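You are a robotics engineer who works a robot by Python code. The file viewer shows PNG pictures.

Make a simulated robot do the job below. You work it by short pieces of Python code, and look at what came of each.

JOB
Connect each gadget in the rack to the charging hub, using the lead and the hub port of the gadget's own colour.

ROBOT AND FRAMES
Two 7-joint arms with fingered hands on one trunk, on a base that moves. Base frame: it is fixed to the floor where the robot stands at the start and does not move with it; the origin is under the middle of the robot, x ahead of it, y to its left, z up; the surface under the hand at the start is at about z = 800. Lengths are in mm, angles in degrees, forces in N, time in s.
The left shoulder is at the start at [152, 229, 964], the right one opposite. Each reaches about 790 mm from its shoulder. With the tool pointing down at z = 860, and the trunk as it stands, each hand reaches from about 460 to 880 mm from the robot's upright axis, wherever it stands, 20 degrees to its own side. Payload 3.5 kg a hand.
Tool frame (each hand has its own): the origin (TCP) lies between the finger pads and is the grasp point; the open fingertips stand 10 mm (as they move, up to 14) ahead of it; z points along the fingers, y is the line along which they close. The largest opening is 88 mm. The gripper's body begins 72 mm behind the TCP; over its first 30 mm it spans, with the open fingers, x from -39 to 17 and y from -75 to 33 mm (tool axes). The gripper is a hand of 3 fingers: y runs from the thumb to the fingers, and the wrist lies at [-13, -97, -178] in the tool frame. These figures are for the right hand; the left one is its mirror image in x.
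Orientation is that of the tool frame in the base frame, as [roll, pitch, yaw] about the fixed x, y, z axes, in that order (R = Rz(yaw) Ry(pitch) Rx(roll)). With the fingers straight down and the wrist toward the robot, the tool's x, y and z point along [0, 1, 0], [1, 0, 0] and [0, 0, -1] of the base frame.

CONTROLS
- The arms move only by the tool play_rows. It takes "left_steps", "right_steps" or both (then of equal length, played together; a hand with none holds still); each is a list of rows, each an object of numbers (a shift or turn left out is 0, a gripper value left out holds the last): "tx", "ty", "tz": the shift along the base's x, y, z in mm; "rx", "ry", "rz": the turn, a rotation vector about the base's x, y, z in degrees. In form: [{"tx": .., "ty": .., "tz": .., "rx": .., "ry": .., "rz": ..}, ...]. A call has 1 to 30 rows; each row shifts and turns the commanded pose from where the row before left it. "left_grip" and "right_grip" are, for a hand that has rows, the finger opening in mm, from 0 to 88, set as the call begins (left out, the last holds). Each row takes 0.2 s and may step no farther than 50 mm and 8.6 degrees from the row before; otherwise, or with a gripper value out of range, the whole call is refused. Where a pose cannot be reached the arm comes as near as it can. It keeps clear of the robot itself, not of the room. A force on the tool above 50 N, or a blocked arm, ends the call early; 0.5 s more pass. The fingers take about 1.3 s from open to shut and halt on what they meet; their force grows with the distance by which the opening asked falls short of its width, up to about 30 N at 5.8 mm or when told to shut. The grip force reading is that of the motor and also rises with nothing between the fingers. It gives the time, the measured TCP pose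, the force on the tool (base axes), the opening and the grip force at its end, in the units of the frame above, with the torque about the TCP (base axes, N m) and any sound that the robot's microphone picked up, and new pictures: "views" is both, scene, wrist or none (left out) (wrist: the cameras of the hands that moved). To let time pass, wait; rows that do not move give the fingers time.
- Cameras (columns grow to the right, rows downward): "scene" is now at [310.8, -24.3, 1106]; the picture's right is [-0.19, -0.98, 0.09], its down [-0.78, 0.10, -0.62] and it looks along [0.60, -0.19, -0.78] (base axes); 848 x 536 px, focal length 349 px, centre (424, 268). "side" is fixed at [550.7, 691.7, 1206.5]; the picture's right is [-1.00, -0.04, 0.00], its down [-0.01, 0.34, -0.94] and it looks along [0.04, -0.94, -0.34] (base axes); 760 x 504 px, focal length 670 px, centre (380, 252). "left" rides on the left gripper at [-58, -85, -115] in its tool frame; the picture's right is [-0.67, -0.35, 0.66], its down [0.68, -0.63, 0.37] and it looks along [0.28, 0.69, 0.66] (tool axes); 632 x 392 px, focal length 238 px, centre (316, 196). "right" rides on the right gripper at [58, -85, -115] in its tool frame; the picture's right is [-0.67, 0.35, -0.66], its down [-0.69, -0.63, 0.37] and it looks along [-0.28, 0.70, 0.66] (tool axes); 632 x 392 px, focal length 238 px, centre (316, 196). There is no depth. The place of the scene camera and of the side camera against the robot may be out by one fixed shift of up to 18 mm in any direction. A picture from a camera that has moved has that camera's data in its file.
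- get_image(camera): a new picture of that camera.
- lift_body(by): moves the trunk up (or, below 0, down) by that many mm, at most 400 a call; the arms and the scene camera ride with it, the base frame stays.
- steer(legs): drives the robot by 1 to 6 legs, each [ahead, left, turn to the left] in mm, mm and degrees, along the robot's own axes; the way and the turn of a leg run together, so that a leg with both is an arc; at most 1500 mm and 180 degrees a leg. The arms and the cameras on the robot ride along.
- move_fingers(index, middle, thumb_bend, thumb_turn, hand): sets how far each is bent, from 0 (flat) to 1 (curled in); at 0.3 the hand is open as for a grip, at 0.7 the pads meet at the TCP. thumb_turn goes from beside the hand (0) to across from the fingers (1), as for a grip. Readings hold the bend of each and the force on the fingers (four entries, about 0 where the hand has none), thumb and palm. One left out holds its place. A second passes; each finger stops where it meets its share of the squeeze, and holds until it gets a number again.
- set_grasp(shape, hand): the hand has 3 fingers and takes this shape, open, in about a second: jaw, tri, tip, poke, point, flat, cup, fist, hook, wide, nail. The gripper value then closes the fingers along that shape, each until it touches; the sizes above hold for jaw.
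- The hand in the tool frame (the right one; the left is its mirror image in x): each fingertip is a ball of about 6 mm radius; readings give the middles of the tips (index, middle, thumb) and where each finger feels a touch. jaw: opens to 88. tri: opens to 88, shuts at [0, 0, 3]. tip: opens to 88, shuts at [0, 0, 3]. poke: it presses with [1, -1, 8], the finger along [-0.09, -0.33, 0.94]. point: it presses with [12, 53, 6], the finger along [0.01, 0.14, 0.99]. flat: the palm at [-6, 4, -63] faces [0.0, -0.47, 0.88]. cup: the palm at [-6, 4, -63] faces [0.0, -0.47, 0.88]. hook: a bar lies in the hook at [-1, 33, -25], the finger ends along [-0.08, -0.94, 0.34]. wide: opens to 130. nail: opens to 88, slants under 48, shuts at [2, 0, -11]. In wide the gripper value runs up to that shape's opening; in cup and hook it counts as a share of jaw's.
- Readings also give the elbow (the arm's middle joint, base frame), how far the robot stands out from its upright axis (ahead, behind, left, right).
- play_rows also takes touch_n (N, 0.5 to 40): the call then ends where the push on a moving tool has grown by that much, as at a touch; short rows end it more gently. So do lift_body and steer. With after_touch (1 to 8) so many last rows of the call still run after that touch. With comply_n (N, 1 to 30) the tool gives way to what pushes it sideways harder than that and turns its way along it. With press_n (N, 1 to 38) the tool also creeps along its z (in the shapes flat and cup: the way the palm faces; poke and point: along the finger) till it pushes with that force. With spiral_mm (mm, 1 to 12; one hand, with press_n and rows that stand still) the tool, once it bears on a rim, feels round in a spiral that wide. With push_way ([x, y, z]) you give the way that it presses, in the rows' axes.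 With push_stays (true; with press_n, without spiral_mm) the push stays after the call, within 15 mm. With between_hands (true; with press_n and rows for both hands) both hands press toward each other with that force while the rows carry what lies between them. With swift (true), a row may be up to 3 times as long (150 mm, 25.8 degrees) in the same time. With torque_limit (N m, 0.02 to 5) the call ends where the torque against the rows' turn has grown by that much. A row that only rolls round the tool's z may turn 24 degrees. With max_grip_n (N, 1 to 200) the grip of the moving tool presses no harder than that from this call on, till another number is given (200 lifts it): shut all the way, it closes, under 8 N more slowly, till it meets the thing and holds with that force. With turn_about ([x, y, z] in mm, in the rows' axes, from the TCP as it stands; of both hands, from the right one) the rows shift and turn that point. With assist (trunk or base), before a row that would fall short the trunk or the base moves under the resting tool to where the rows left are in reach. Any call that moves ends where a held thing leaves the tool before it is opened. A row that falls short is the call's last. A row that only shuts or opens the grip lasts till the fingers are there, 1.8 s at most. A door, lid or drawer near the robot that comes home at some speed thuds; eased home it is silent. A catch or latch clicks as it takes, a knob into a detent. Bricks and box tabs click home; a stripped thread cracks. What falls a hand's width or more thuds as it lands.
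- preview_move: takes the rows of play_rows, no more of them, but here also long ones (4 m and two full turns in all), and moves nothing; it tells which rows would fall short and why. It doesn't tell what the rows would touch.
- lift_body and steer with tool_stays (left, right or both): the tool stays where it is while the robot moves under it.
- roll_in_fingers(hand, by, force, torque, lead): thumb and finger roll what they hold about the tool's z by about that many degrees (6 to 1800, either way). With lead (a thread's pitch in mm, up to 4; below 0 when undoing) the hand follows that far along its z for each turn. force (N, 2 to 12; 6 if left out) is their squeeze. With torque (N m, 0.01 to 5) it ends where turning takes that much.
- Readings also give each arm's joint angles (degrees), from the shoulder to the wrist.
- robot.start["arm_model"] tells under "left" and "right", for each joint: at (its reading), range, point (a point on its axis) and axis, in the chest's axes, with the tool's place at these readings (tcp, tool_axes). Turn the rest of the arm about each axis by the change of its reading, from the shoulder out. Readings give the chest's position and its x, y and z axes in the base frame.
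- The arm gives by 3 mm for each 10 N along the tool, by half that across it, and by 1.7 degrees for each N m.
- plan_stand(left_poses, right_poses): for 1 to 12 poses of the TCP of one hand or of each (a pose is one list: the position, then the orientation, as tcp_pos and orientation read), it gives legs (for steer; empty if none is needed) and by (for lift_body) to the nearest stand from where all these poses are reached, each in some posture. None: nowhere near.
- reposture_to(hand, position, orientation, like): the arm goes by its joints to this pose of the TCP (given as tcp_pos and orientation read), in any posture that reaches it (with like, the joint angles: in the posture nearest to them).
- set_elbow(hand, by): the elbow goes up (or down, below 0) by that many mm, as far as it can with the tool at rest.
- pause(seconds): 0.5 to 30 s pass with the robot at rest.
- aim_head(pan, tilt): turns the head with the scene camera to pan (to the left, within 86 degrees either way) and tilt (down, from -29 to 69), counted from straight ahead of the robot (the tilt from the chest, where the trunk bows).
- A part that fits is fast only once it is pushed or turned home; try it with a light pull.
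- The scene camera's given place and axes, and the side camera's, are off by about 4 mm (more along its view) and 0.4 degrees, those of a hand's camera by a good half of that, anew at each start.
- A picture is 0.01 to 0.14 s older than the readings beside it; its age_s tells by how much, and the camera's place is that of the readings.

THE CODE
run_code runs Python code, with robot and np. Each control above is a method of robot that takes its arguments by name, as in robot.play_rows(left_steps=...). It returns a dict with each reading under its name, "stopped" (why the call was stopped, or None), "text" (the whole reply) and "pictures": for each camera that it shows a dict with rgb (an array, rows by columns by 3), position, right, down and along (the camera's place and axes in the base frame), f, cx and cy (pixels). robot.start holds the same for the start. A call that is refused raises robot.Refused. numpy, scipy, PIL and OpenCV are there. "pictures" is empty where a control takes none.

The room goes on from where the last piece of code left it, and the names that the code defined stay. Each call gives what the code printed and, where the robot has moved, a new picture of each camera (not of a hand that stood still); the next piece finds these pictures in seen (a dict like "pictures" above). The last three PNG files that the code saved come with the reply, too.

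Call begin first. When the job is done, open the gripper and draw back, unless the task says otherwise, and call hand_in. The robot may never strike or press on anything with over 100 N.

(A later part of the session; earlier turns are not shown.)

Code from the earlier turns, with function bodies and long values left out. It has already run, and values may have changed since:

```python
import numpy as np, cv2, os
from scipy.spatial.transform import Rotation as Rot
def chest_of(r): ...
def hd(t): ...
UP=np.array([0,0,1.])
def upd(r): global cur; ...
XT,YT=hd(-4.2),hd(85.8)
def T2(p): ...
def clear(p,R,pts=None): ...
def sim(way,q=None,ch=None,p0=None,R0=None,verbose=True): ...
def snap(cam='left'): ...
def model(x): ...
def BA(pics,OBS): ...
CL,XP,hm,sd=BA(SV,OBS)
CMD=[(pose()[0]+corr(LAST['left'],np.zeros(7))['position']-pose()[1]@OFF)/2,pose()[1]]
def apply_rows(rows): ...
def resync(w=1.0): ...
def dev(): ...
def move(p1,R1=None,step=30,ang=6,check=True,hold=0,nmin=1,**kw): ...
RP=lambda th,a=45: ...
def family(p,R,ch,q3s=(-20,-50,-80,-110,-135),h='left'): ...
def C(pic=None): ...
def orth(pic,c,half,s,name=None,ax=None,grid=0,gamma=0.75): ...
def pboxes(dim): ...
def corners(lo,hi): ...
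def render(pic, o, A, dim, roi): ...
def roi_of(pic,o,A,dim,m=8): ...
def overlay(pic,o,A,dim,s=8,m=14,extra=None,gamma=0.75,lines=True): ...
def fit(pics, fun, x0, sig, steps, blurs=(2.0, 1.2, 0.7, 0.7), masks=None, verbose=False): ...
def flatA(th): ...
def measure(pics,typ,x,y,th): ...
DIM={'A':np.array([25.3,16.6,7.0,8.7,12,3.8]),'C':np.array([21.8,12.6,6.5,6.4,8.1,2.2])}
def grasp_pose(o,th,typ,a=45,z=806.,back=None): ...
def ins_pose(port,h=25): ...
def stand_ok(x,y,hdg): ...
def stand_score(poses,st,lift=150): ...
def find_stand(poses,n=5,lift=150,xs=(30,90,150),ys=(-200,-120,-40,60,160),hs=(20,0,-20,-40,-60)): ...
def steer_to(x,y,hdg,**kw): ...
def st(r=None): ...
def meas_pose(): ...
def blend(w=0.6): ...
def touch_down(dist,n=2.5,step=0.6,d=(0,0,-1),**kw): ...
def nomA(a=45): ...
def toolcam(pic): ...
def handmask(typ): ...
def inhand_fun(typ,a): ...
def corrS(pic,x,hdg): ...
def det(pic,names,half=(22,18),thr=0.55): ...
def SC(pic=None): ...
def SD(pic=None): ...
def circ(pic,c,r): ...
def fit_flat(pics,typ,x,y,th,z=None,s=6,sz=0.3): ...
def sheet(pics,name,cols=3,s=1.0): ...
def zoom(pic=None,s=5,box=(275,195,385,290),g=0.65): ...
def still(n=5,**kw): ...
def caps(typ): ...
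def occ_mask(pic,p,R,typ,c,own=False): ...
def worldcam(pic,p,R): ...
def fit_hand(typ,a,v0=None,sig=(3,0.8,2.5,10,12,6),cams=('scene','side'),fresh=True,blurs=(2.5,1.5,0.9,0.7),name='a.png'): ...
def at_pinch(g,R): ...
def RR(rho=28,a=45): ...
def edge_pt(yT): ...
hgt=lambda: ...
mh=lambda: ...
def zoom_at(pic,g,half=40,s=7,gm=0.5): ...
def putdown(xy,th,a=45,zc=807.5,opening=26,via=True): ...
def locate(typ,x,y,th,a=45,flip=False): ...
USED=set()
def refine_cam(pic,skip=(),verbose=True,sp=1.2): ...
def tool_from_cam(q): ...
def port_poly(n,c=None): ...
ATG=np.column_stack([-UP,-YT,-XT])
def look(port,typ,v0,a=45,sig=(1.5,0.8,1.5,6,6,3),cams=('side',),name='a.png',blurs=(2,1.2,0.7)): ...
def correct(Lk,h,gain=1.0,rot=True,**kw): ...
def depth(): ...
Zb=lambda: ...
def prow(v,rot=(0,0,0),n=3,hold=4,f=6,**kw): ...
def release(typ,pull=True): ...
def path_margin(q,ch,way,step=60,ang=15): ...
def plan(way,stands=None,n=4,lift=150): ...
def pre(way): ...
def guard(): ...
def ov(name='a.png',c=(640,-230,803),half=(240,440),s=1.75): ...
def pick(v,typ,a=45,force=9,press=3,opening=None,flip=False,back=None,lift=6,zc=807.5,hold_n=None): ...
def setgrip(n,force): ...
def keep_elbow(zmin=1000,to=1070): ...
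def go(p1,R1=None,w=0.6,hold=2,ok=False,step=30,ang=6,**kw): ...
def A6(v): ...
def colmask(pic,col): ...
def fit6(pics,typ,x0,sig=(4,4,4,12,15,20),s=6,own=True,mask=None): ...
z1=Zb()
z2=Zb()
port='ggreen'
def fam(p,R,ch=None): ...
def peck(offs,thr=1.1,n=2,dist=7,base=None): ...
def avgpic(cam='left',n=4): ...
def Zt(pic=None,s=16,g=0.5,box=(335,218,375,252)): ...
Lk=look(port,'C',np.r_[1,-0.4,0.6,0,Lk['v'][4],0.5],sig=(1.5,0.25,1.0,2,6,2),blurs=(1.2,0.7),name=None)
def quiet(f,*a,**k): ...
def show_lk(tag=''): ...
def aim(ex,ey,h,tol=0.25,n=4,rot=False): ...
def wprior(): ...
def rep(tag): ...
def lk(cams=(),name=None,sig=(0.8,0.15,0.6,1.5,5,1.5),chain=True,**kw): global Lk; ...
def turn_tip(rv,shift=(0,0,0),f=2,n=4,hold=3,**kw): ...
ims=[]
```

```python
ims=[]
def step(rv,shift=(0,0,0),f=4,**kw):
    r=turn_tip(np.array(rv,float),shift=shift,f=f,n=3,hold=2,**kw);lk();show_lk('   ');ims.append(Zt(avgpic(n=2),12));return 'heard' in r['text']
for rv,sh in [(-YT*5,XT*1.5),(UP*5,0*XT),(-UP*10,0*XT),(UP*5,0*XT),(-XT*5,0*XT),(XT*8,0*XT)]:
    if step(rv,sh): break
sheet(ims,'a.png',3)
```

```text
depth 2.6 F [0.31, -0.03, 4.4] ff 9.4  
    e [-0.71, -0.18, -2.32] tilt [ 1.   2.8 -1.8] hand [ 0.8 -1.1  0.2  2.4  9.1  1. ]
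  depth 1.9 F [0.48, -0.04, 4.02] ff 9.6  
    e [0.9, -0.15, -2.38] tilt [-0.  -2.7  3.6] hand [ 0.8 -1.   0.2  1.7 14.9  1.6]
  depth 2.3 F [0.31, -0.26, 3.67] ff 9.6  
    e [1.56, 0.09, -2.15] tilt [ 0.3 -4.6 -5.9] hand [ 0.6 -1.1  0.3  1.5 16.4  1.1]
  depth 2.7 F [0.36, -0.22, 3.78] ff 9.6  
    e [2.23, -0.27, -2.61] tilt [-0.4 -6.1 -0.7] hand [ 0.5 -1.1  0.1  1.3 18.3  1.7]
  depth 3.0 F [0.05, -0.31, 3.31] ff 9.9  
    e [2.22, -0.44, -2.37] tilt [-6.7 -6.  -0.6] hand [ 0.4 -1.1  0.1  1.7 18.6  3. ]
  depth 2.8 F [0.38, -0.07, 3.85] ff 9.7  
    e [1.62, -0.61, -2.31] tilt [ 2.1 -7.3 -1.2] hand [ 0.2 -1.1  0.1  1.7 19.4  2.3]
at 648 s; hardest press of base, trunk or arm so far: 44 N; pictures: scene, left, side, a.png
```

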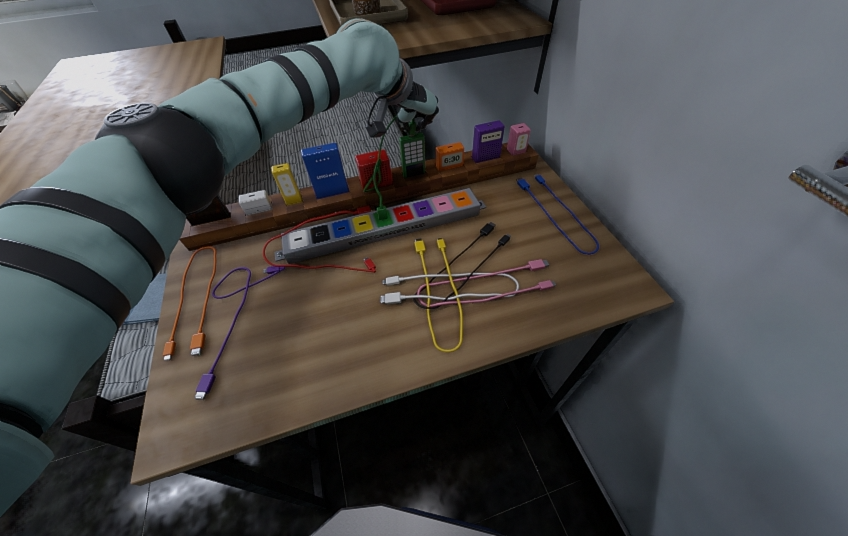

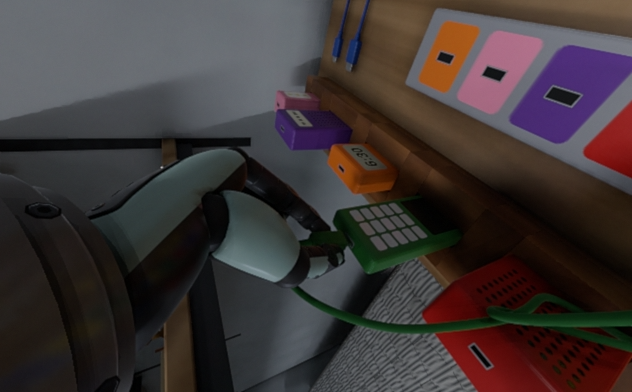

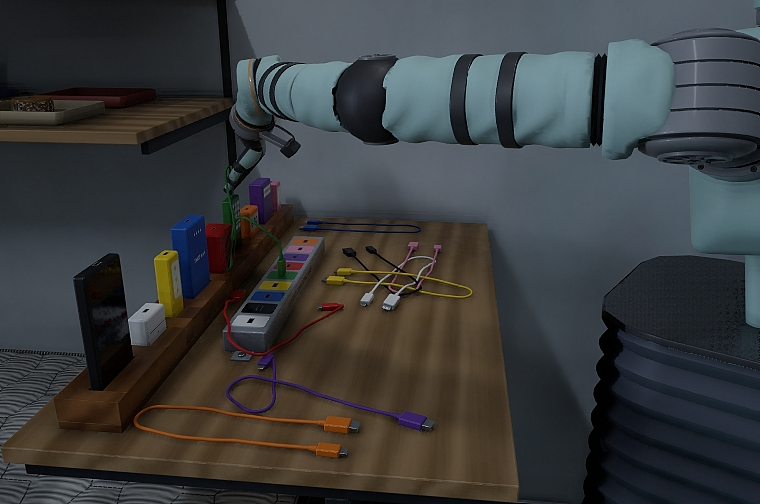

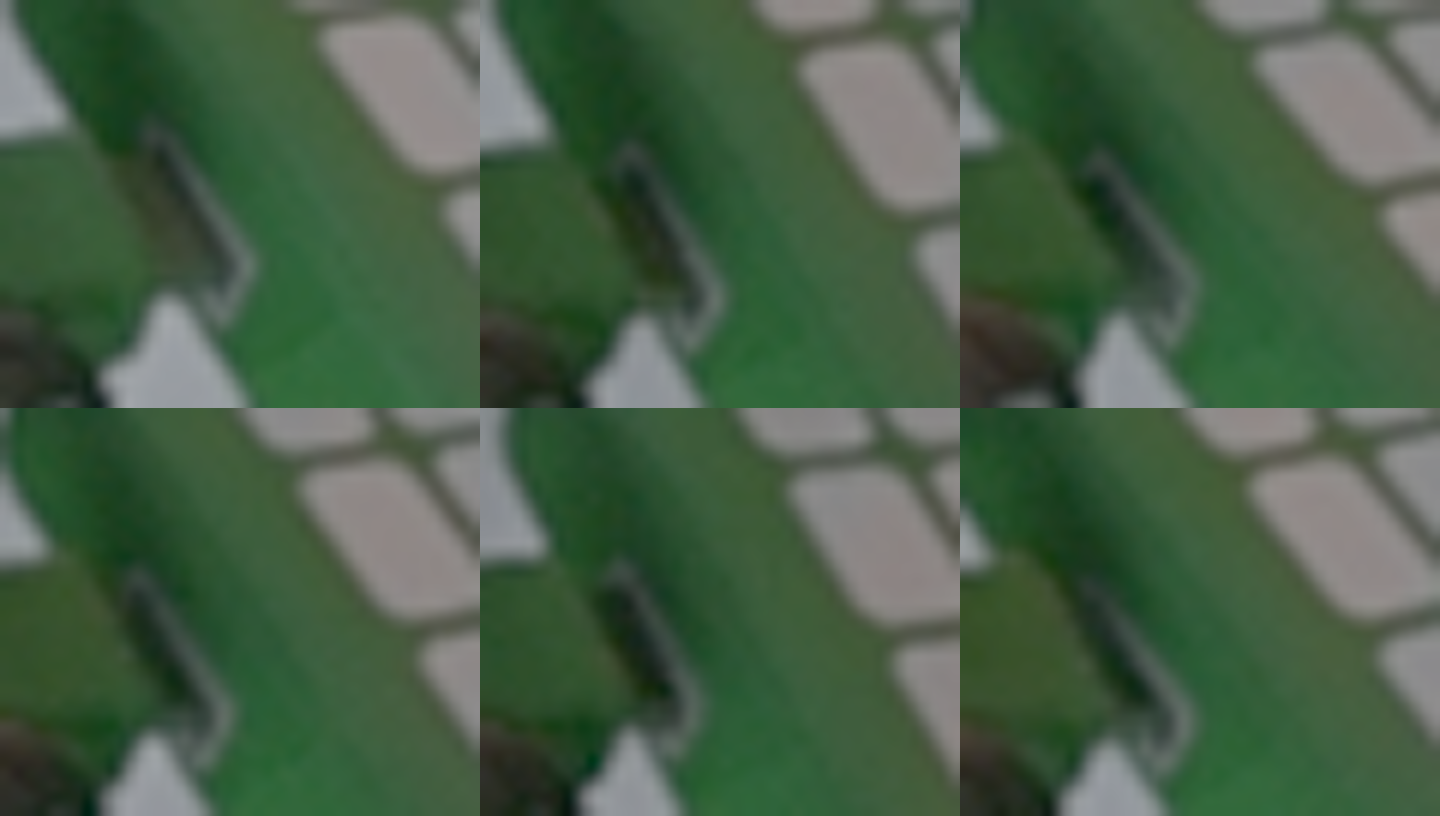

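```python
ims=[]
step(-Lk['ang']*[0.8,0.6,0.8],-(XT*Lk['e'][0]+YT*Lk['e'][1])*0.3,f=3.5,left_grip=0,max_grip_n=14)
for f in (6,8,10,12):
    rv=-Lk['ang']*[0.5,0.4,0.3]
    if step(rv,f=f): break
    r=prow(0*XT,n=1,f=f,hold=4)
    if 'heard' in r['text']: break
    if abs(Lk['ang'][1])>10: break
lk();show_lk();sheet(ims+[Lk['ims'][0]],'a.png',3)
```

```text
depth 3.8 F [0.13, -0.42, 4.34] ff 12.0  
    e [1.46, 0.17, -2.67] tilt [ 1.9 -3.  -1.2] hand [ 0.5 -1.1  0.2  2.2 19.3  0.6]
  depth 3.6 F [-0.01, -0.16, 4.98] ff 11.9  
    e [1.37, -0.09, -2.68] tilt [ 1.4 -2.2 -0.4] hand [ 0.  -1.1  0.2  1.8 19.1  0.5]
  depth 4.4 F [0.25, -0.22, 5.81] ff 12.2  
  depth 5.2 F [0.28, -0.71, 7.51] ff 12.6  
    e [1.79, -0.16, -3.14] tilt [ 0.1 -0.9 -0.4] hand [-0.3 -1.1  0.3  2.3 19.1  1. ]
  depth 4.7 F [0.74, -0.53, 7.55] ff 13.3  
  depth 4.1 F [0.56, 0.25, 9.39] ff 13.0  
    e [1.6, -0.42, -3.59] tilt [ 0.6 -3.5 -0.7] hand [-0.5 -1.   0.8  2.4 22.1 -0.1]
  depth 4.2 F [0.62, 0.2, 9.44] ff 13.5  
  depth 7.5 F [0.91, -0.08, 10.63] ff 13.3  
    e [1.67, -0.24, -6.25] tilt [ 0.1 -2.9  0.6] hand [ 0.4 -1.   0.7  1.2 22.6  0.3]
  depth 8.3 F [0.35, 0.73, 10.13] ff 12.8  ['heard: snap']
 e [0.15, -0.45, -6.58] tilt [-1.4 -2.1  1.7] hand [-0.5 -0.9  2.2  0.4 21.9  1.9]
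at 659 s; hardest press of base, trunk or arm so far: 44 N; pictures: scene, left, side, a.png
```

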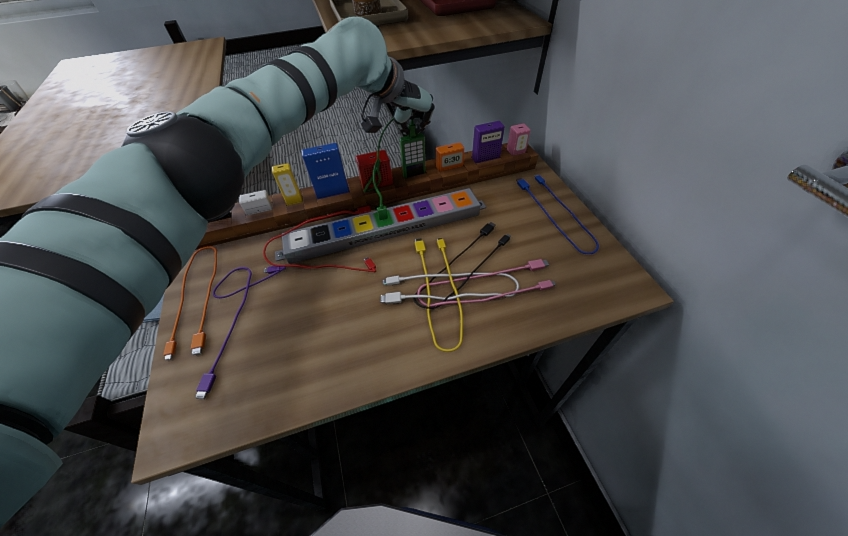

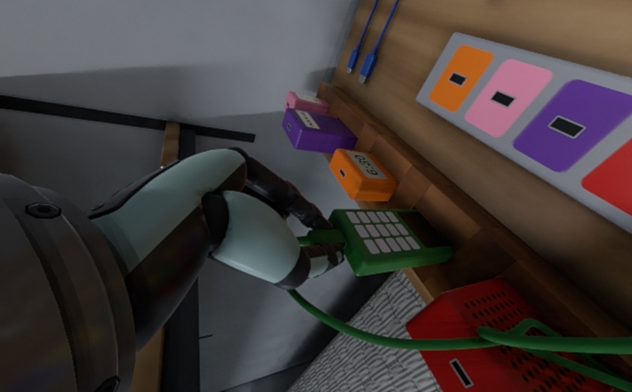

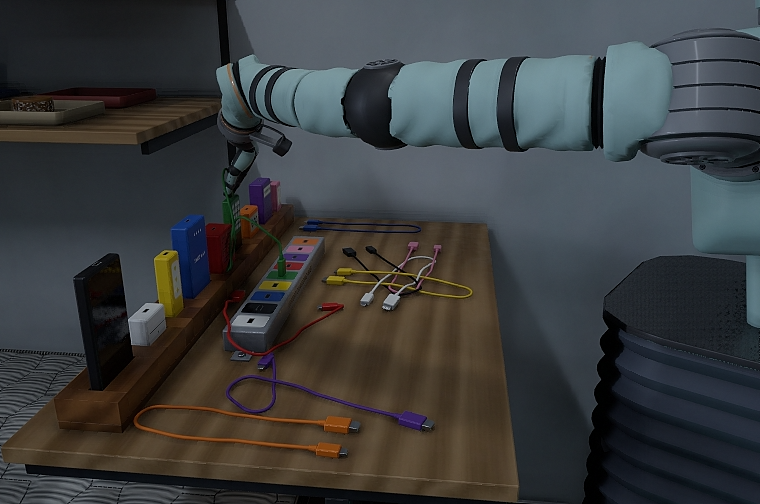

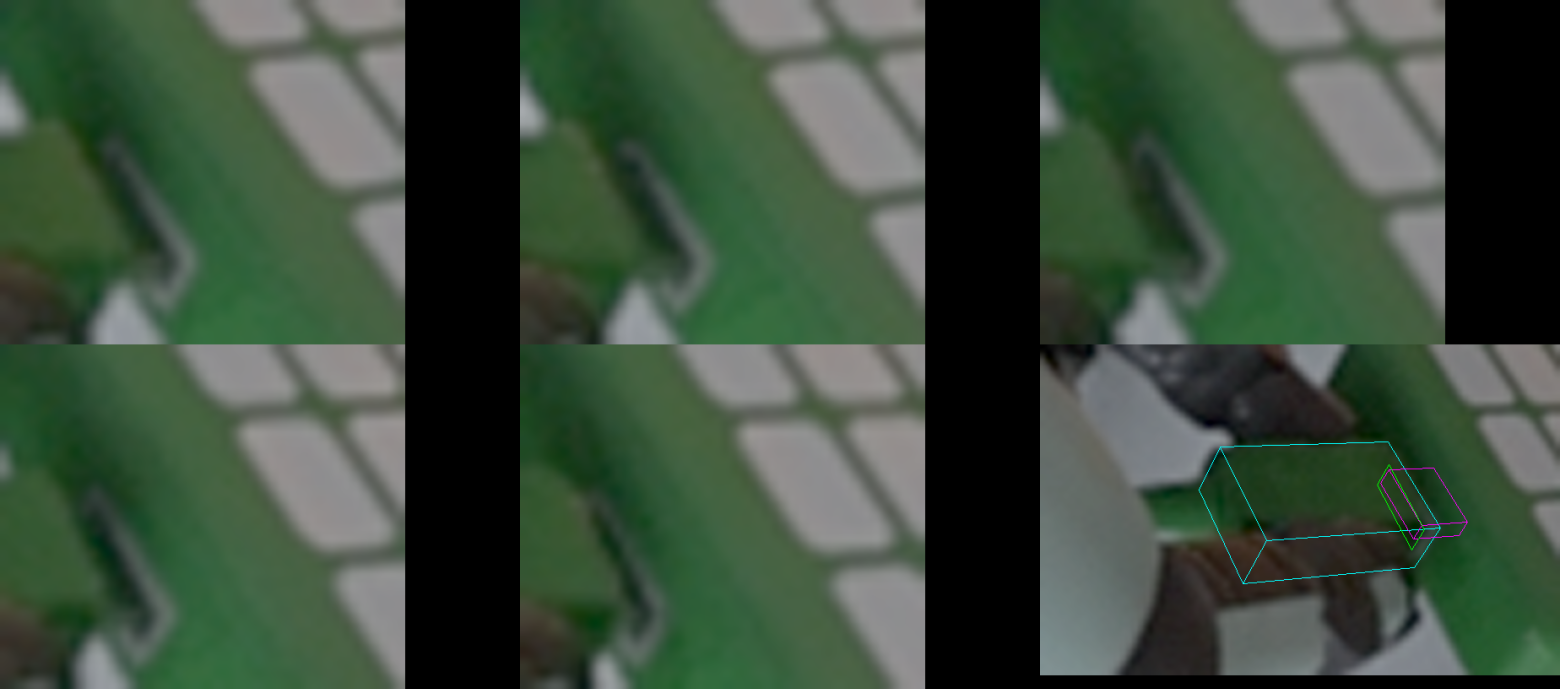

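```python
prow(0*XT,n=1,f=12,hold=4)
release('C',pull=False);USED.add('ggreen')
go(CMD[0]+np.array([-40,20,40]),step=12)
w,n=refine_cam(C(avgpic()))
ims=[overlay(w,XP['ggreen'],ATG,DIM['C'],s=8,m=25,gamma=0.55),overlay(w,XP['ggreen'],ATG,DIM['C'],s=8,m=25,gamma=0.55,lines=False),overlay(SD(avgpic('side')),XP['ggreen'],ATG,DIM['C'],s=10,m=20,gamma=0.55)]
sheet(ims,'a.png',3)
```

```text
depth 10.9 F [-0.73, 0.6, 10.41] ff 13.6  
t 667.3 stop None dev [-0.2 -0.5 -1. ] [ 0.1 -0.   0.1] F [-0.3, 0.1, -0.7] [-0.34, -0.2, 0.24] w 20.2 gf 0.1 ff [0.0, 0.1, 0.1, 0.1, 0.0, 0.1] q [ 93.  40. -65.  47. 103. -61. -25.] 
cam fix [ 1.1 -0.3 -0.5] 5 rms 0.02
at 669 s; hardest press of base, trunk or arm so far: 44 N; pictures: scene, left, side, a.png
```

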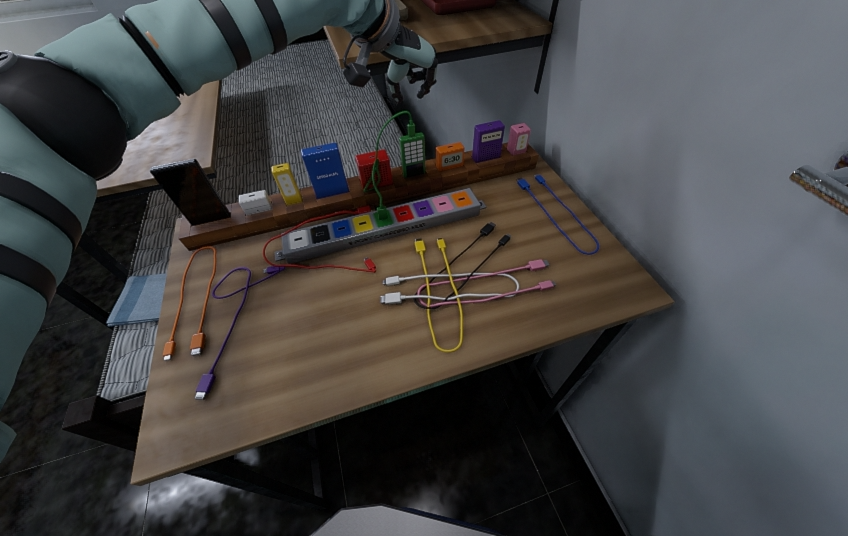

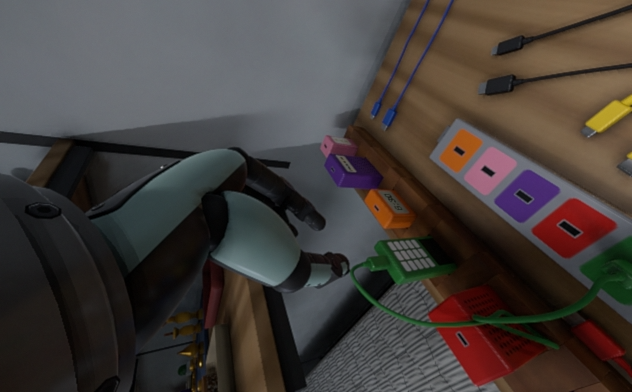

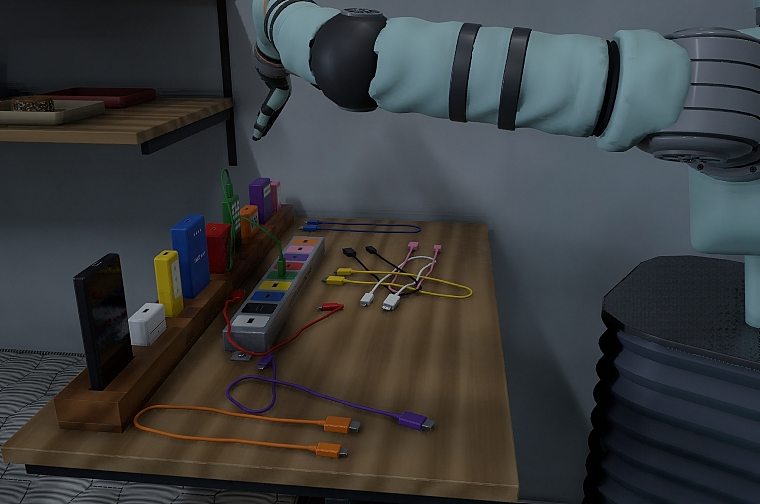

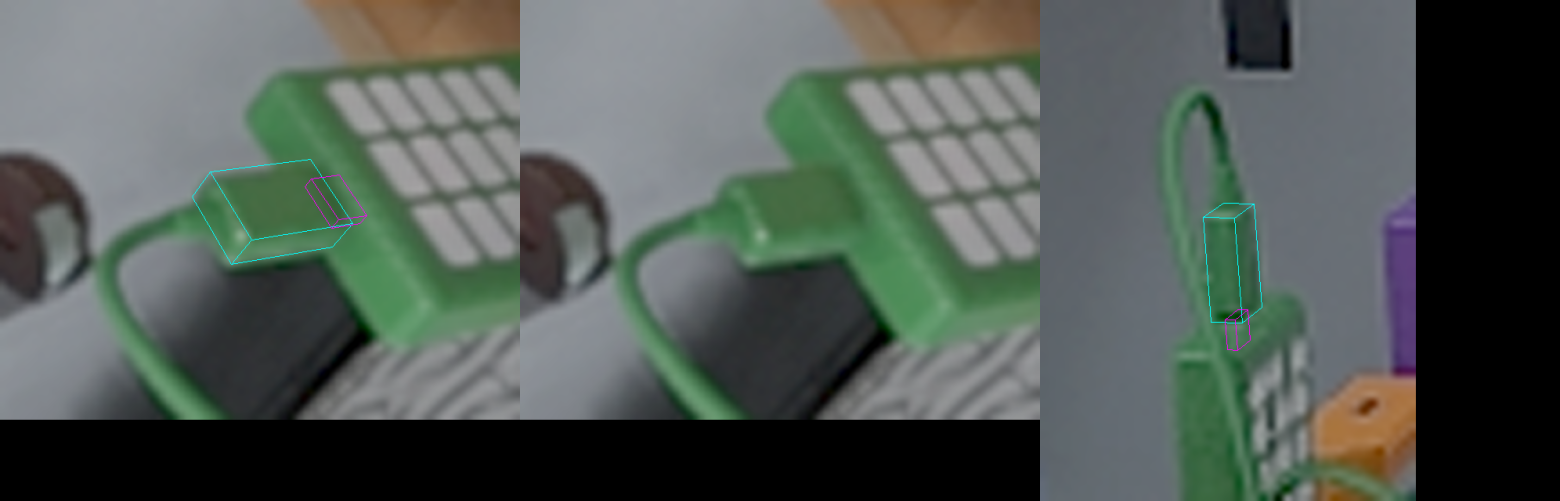

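```python
go(CMD[0]+np.array([-70,80,20]),step=20)
def famx(p,R,ch,q3s=(-40,-70,-100)):
    out=[]
    for mg,q,pts in family(p,R,ch,q3s=q3s):
        out.append((round(mg),q.round().astype(int).tolist(),int(pts[3][2]),clear(p,R,pts)[0]))
    return out
ch=chest_of(cur)
for th in (-60,-30,-10,10,40,75,100,130,160):
    print(th)
    for o in famx(*at_pinch([630,-200,808],RP(th,45)),ch,(-50,-90)): print('    ',o)
ov()
```

```text
-60
     (26, [37, 44, -50, 118, 137, 110, -73], 917, 9.6)
     (-6, [37, 44, -50, 118, 28, -110, 178], 917, 9.6)
     (10, [69, 55, -90, 119, 154, 110, -40], 1043, 9.6)
     (23, [69, 55, -90, 119, 45, -110, -149], 1044, 9.6)
-30
     (2, [43, 28, -50, 104, 94, 162, -98], 894, 9.6)
     (2, [43, 28, -50, 104, 59, -162, -133], 894, 9.6)
     (13, [76, 40, -90, 105, 151, 146, -44], 1034, 9.6)
     (18, [76, 40, -90, 105, 89, -146, -106], 1034, 9.6)
-10
     (1, [80, 32, -90, 91, 154, 163, -45], 1038, 9.6)
     (1, [80, 32, -90, 91, 120, -163, -79], 1037, 9.6)
10
     (-10, [83, 25, -90, 73, 157, 174, -47], 1041, 9.6)
     (-10, [83, 25, -90, 73, 145, -174, -59], 1041, 9.6)
40
75
100
130
160
at 671 s; hardest press of base, trunk or arm so far: 44 N; pictures: scene, left, side, a.png
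```

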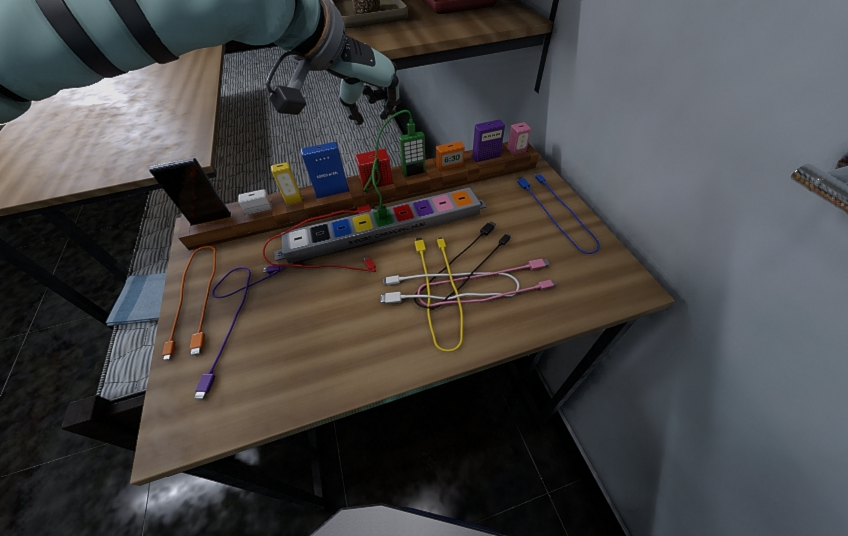

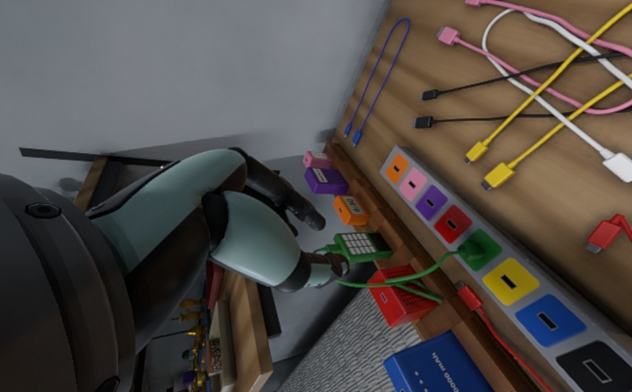

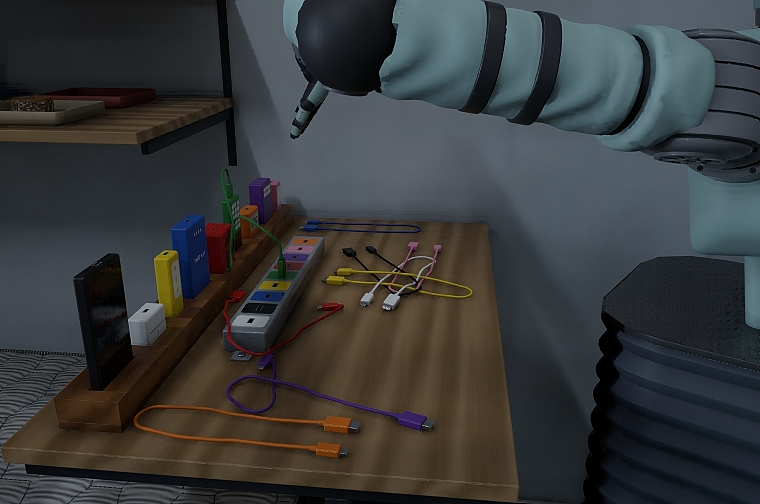

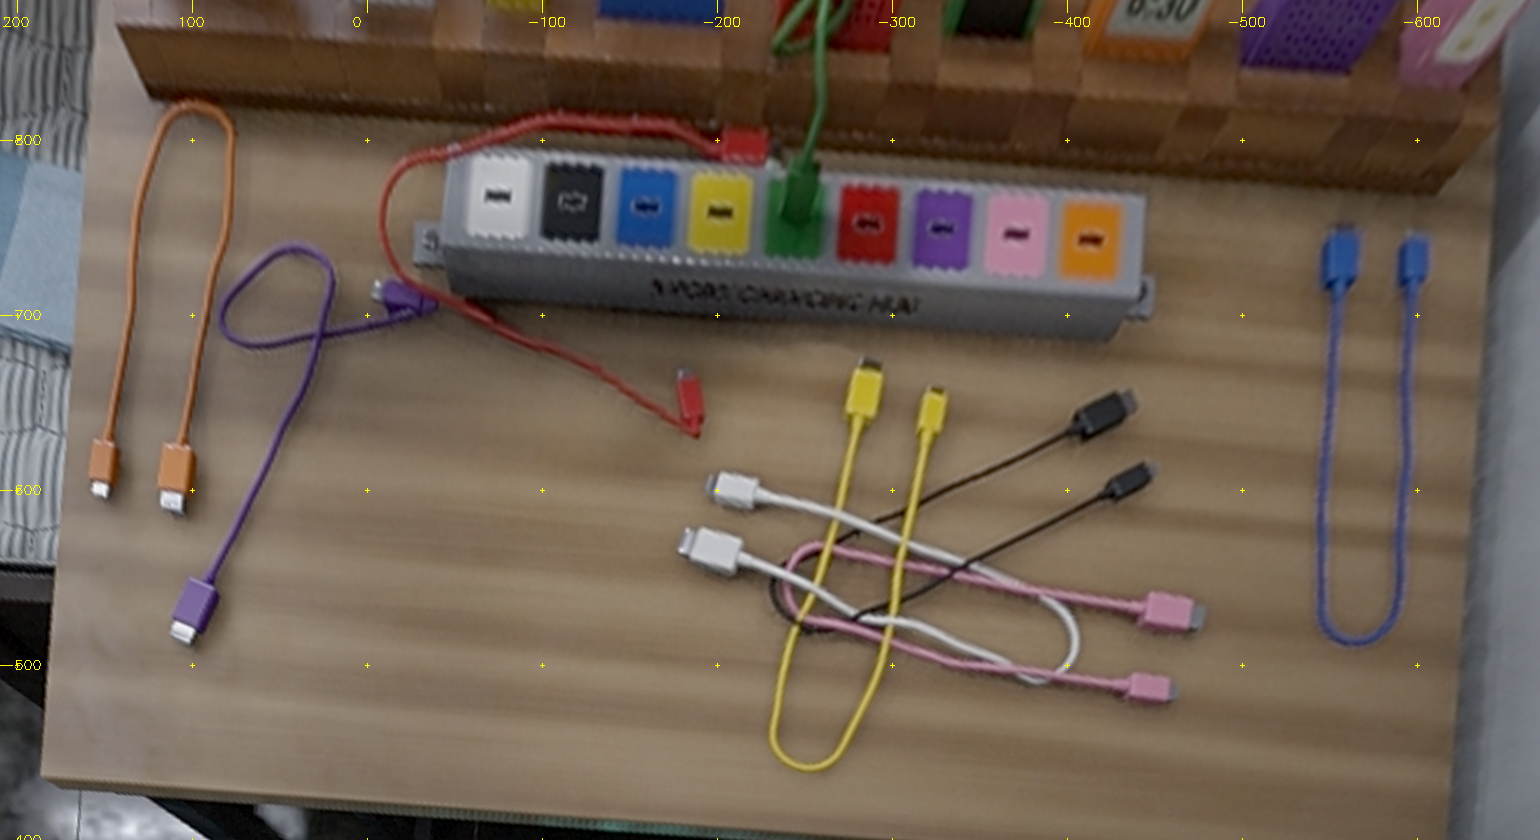

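```python
for a in (0,45):
  for th in (-260,-240,-220,-200,-180,-150,-120,-90,-60,-45,-30,-15):
    o=[x for x in famx(*at_pinch([630,-200,808],RP(th,a)),ch,(-50,-90))]
    print(a,th,[(x[0],x[1][2:],x[2]) for x in o if x[1][5]<0 or th<-140])
```

```text
0 -260 [(42, [-50, 59, -120, 122, 31], 1015), (20, [-50, 59, 144, -122, -65], 1015), (57, [-90, 59, -77, 98, 35], 1090), (1, [-90, 59, 163, -98, -85], 1090)]
0 -240 [(58, [-50, 69, -106, 103, 60], 1014), (27, [-50, 69, 137, -103, -56], 1014), (57, [-90, 69, -67, 80, 58], 1098), (5, [-90, 69, 159, -80, -76], 1098)]
0 -220 [(64, [-50, 79, -100, 84, 87], 1015), (36, [-50, 79, 128, -84, -45], 1015), (57, [-90, 80, -63, 61, 83], 1106), (14, [-90, 80, 150, -61, -64], 1106)]
0 -200 [(54, [-50, 90, -103, 67, 117], 1018), (50, [-50, 90, 114, -67, -26], 1018), (54, [-90, 90, -68, 43, 114], 1112), (30, [-90, 90, 134, -43, -44], 1112)]
0 -180 [(22, [-50, 99, -117, 58, 150], 1018), (45, [-50, 99, 94, -58, 1], 1018), (12, [-90, 99, -94, 32, 160], 1116), (45, [-90, 99, 102, -32, -4], 1116)]
0 -150 [(9, [-50, 109, -150, 66, -163], 1008), (35, [-50, 109, 66, -66, 53], 1008), (19, [-90, 109, -145, 45, -134], 1114), (35, [-90, 109, 58, -45, 69], 1114)]
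0 -120 [(32, [-50, 112, 58, -94, 96], 985), (31, [-90, 113, 58, -74, 113], 1105)]
0 -90 [(36, [-50, 107, 67, -126, 136], 964), (23, [-90, 108, 75, -101, 149], 1097)]
0 -60 [(0, [-50, 96, 97, -163, -172], 961), (-8, [-90, 97, 98, -120, 180], 1093)]
0 -45 [(5, [-90, 90, 110, -126, -167], 1092)]
0 -30 [(17, [-90, 82, 121, -130, -155], 1091)]
0 -15 [(28, [-90, 74, 131, -134, -144], 1089)]
45 -260 []
45 -240 []
45 -220 []
45 -200 []
45 -180 [(51, [-50, 53, -82, 93, 114], 997), (10, [-50, 53, 154, -94, -10], 997), (51, [-90, 53, -42, 81, 106], 1058), (-12, [-90, 53, -176, -81, -28], 1058)]
45 -150 [(16, [-50, 83, -70, 48, 156], 1003), (29, [-50, 83, 135, -48, 2], 1003), (40, [-90, 84, -22, 34, 132], 1084), (-11, [-90, 84, 175, -34, -30], 1084)]
45 -120 [(38, [-50, 106, 59, -24, 80], 1008)]
45 -90 [(26, [-50, 118, 22, -63, 146], 974), (-6, [-90, 119, 15, -62, 178], 1073)]
45 -60 [(-6, [-50, 118, 28, -110, 178], 917), (23, [-90, 119, 45, -110, -149], 1044)]
45 -45 [(9, [-50, 113, 38, -134, -163], 899), (31, [-90, 113, 65, -130, -128], 1036)]
45 -30 [(2, [-50, 104, 59, -162, -133], 894), (18, [-90, 105, 89, -146, -106], 1034)]
45 -15 [(5, [-90, 95, 112, -159, -85], 1036)]
at 671 s; hardest press of base, trunk or arm so far: 44 N; pictures: none, as the robot has not moved
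```

```python
way=[at_pinch([650,-188,860],RP(-170,0)),at_pinch([650,-188,808],RP(-170,0)),at_pinch([640,-120,1100],RP(-170,0)),at_pinch([600,-80,1300],RP(-170,0)),at_pinch([570,-110,1320],RP(-170,0)),at_pinch([600,30,1150],RP(-200,0)),at_pinch([540,20,900],RP(-240,0)),at_pinch([520,-110,815],RP(-265,0))]
sim([at_pinch([660,-180,980],RP(-170,10))]+way);pre([at_pinch([660,-180,980],RP(-170,10))]+way)
```

```text
[ 660.5 -179.9  983. ] q [ 82.  78. -67.  98. 128. -62.   8.] err 0.0 elb [ 575.  188. 1159.] (153.8, 'hub', 'h12')
   [ 650. -188.  863.] q [ 73.  73. -74. 104.  96. -45.  15.] err 0.0 elb [ 579.  179. 1115.] (49.8, 'hub', 'h12')
   [ 650. -188.  811.] q [ 68.  69. -75. 100.  89. -39.  13.] err 0.0 elb [ 580.  172. 1087.] (14.0, 'table', 'h12')
   [ 640. -120. 1103.] q [ 95.  92. -64. 108. 134. -76.  16.] err 0.0 elb [ 537.  240. 1217.] (14.0, 'table', 'h12')
   [ 600.  -80. 1303.] q [ 124.   87.  -62.   87.  161. -116.   36.] err 0.0 elb [ 525.  211. 1281.] (14.0, 'table', 'h12')
   [ 570. -110. 1323.] q [ 129.   82.  -62.   87.  161. -117.   43.] err 0.0 elb [ 526.  187. 1298.] (14.0, 'table', 'h12')
   [ 600.   30. 1153.] q [ 167.  121. -144.  104.  161. -113.   -6.] err 137.7 elb [ 463.  322. 1205.] (14.0, 'table', 'h12')
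   [540.  20. 903.] q [ 167.  144. -144.  131.  153. -126.  -41.] err 137.7 elb [ 417.  345. 1067.] (14.0, 'table', 'h12')
   [ 520. -110.  818.] q [ 167.  144. -144.  141.  147. -122.  -61.] err 248.7 elb [ 417.  345. 1067.] (14.0, 'table', 'h12')
preview: left hand would fall short: row 10, 11, 12, 13 (row 10: joint 5 at its end (1 is at the shoulder); short by 56.0 mm and 8.0 degrees; another posture of the arm reaches the last pose; with assist the robot looks for a place from which the rows are in reach)
at 671 s; hardest press of base, trunk or arm so far: 44 N; pictures: scene, side
```

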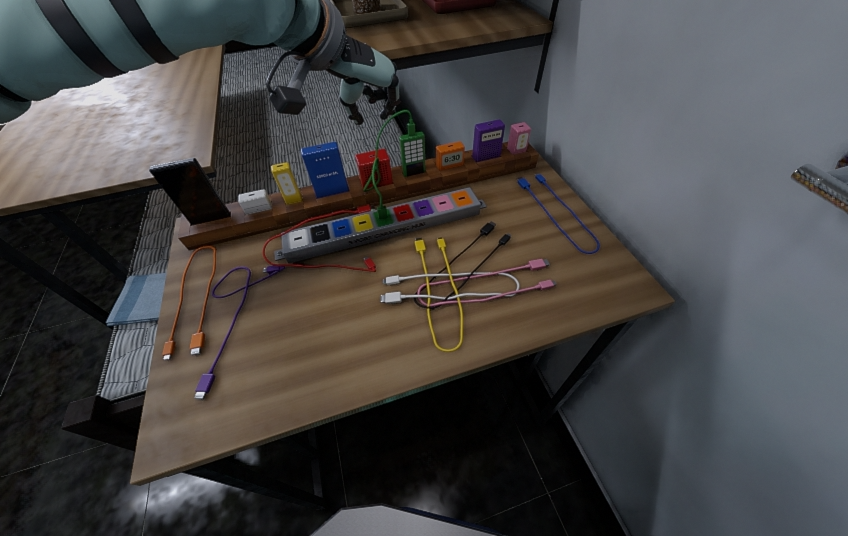

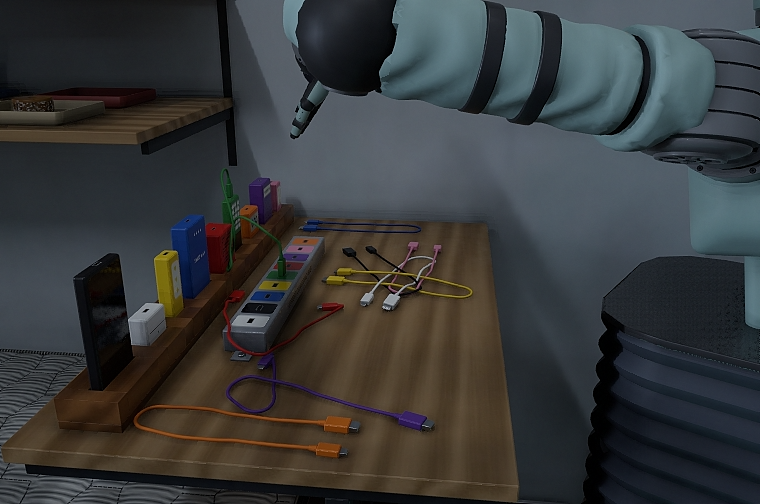

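```python
way=[at_pinch([660,-180,960],RP(-170,0)),at_pinch([650,-188,808],RP(-170,0)),at_pinch([650,-150,900],RP(-170,0)),at_pinch([640,-120,1100],RP(-170,-40)),at_pinch([610,-100,1300],RP(-170,-65)),at_pinch([590,-140,1310],RP(-170,-65)),at_pinch([610,20,1120],RP(-170,-40)),at_pinch([560,20,900],RP(-180,0)),at_pinch([520,-110,850],RP(-230,0)),at_pinch([520,-130,815],RP(-265,0))]
sim(way);pre(way)
```

```text
[ 660. -180.  963.] q [ 82.  79. -69. 105. 112. -57.  14.] err 0.0 elb [ 573.  192. 1159.] (135.0, 'hub', 'h12')
   [ 650. -188.  811.] q [ 68.  69. -74. 100.  89. -40.  13.] err 0.0 elb [ 579.  172. 1084.] (14.0, 'table', 'h12')
   [ 650. -150.  903.] q [ 74.  82. -71. 110. 104. -47.  11.] err 0.0 elb [ 565.  216. 1142.] (14.0, 'table', 'h12')
   [ 638.1 -120.3 1102.3] q [ 98.  93. -64. 133.  90. -80.  36.] err 0.0 elb [ 534.  243. 1222.] (14.0, 'table', 'h12')
   [ 607.3 -100.5 1301.3] q [ 123.   88.  -57.  127.  106. -109.   31.] err 0.0 elb [ 522.  219. 1277.] (14.0, 'table', 'h12')
   [ 587.3 -140.5 1311.3] q [ 127.   79.  -60.  124.  108. -116.   39.] err 0.0 elb [ 531.  172. 1299.] (14.0, 'table', 'h12')
   [ 608.1   19.7 1122.3] q [ 62. 144. -38. 141. 114. -35.  -8.] err 2.7 elb [ 323.  326. 1310.] (14.0, 'table', 'h12')
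   [560.  20. 903.] q [ 40. 119. -56. 132. 141. -29. -47.] err 4.1 elb [ 448.  318. 1243.] (14.0, 'table', 'h12')
   [ 520. -110.  853.] q [ 54.  75. -54. 116. 132. -73. -44.] err 4.1 elb [ 559.  223. 1077.] (14.0, 'table', 'h12')
   [ 520. -130.  818.] q [ 62.  60. -61. 101. 142. -99. -62.] err 4.1 elb [ 577.  146. 1042.] (14.0, 'table', 'h12')
preview: every row is in reach
at 671 s; hardest press of base, trunk or arm so far: 44 N; pictures: scene, side
```

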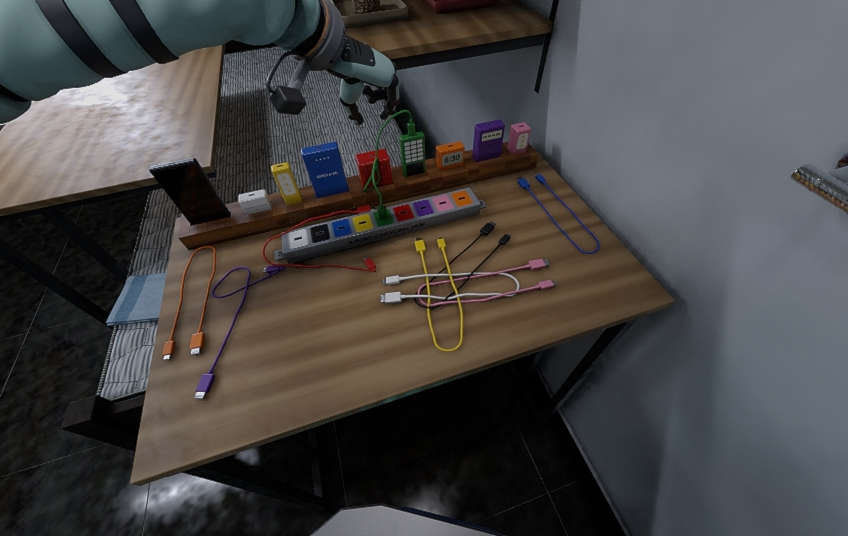

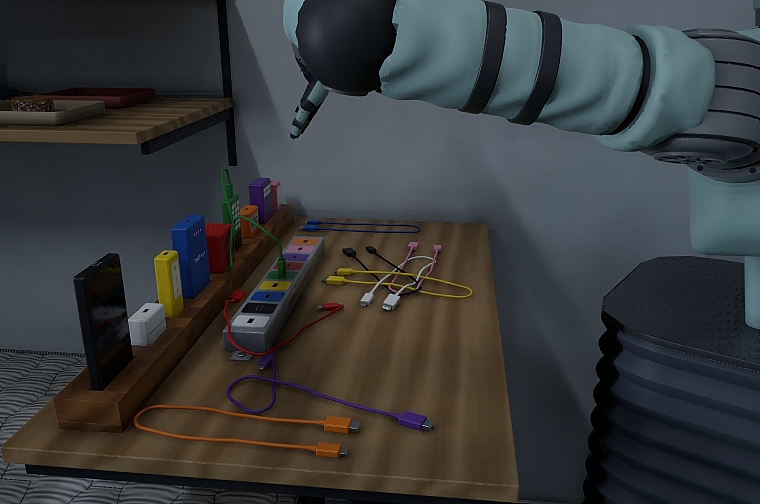

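```python
go(*way[0],step=20)
v,im=locate('C',660,-186,10,a=0,flip=True)
pics=[C(),SD(snap('side')),SC(snap('scene'))]
v6,im6=fit6(pics,'C',[v[0],v[1],804,v[3],0,0],sig=(3,3,1.5,10,6,10))
r=upd(robot.set_grasp(shape='nail',hand='left'));still(6,left_grip=23)
print(cur['left_fingertips'],cur['left_width'],cur['left_bend'])
sheet(im+im6,'a.png',4)
```

```text
plug [ 660.1 -187.   803.4    8.4]
fit6 [ 660.  -186.9  803.8    8.9   -1.3   -3.2] sd [0.1 0.2 0.5 0.4 0.6 0.8] shifts [ 0.1 -0.2  0.1 -0.   2.  -0.3]
[[-1.3, 17.8, -11.5], [8.2, -3.3, -38.8], [-0.5, -18.1, -10.8]] 23.5 [0.71, 0.93, 0.5, 1.0]
at 678 s; hardest press of base, trunk or arm so far: 44 N; pictures: scene, left, side, a.png
```

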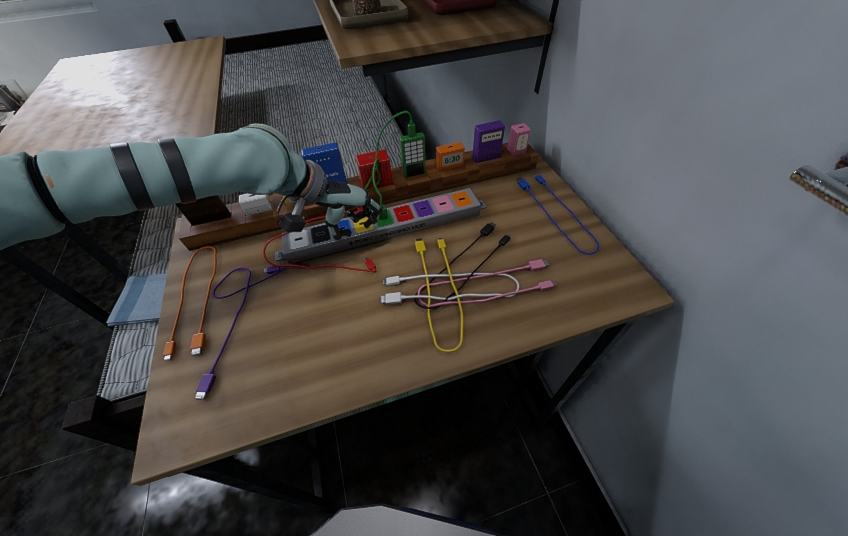

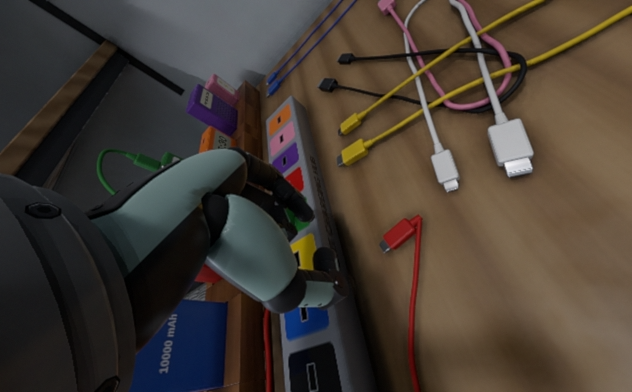

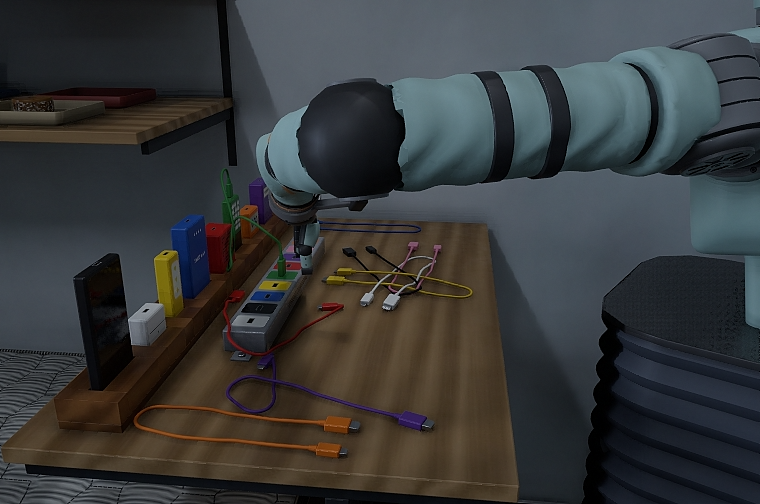

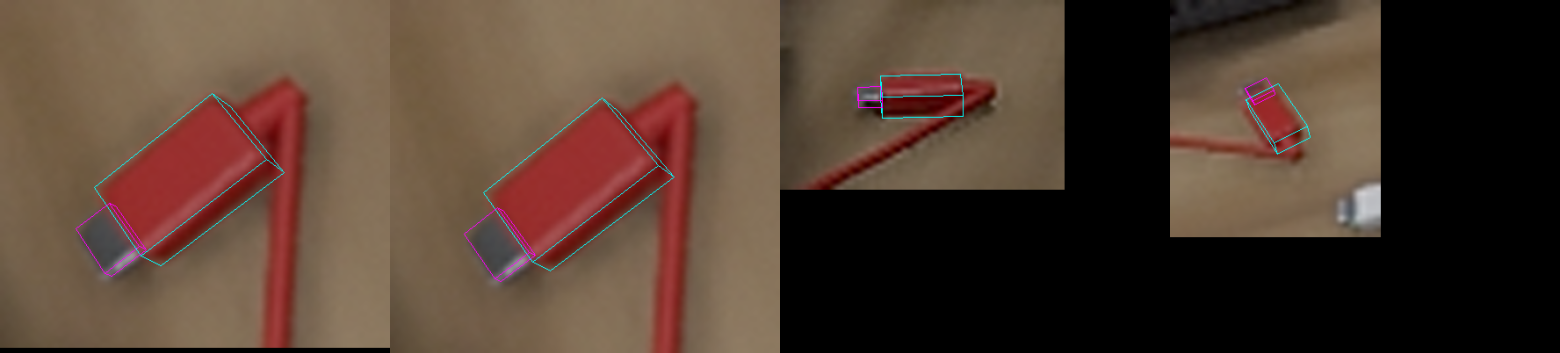

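```python
NAIL=np.array([-1.5,0,-11.])
def at_nail(g,R): return np.array(g,float)-R@NAIL,R
R=RP(v[3]+180,0);g=np.array([v[0],v[1],807.5])-hd(v[3])*8.5
go(*at_nail(g+[0,0,25],R),left_grip=21,max_grip_n=200)
go(*at_nail(g+[0,0,7],R),step=6,w=0.4)
r=touch_down(12,n=2,step=0.5)
still(5,press_n=3,push_way=[0,0,-1],push_stays=True);print('down z',(meas_pose()[0]+R@NAIL)[2],cur['left_finger forces'],cur['left_touch'],cur['left_fingertips'])
z1=zoom(None,6,(275,190,360,300),0.55)
still(8,left_grip=0,max_grip_n=6,press_n=3,push_way=[0,0,-1]);still(3);blend(0.7);st();print(cur['left_touch'],cur['left_fingertips'])
z2=zoom(None,6,(275,190,360,300),0.55)
go(CMD[0]+[0,0,12],step=3,w=0.5);st();print(cur['left_touch'],cur['left_fingertips'])
z3=zoom(None,6,(275,190,360,300),0.55)
sheet([z1,z2,z3,zoom_at(SD(avgpic('side')),g+[0,0,12],30,8,0.55),zoom_at(SC(avgpic('scene')),g+[0,0,12],30,8,0.55)],'a.png',3)
```

```text
Traceback (most recent call last):
  File "code111", line 7, in <module>
    still(5,press_n=3,push_way=[0,0,-1],push_stays=True);print('down z',(meas_pose()[0]+R@NAIL)[2],cur['left_finger forces'],cur['left_touch'],cur['left_fingertips'])
                                                                                                                             ~~~^^^^^^^^^^^^^^
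KeyError: 'left_touch'
at 685 s; hardest press of base, trunk or arm so far: 44 N; pictures: scene, left, side
```

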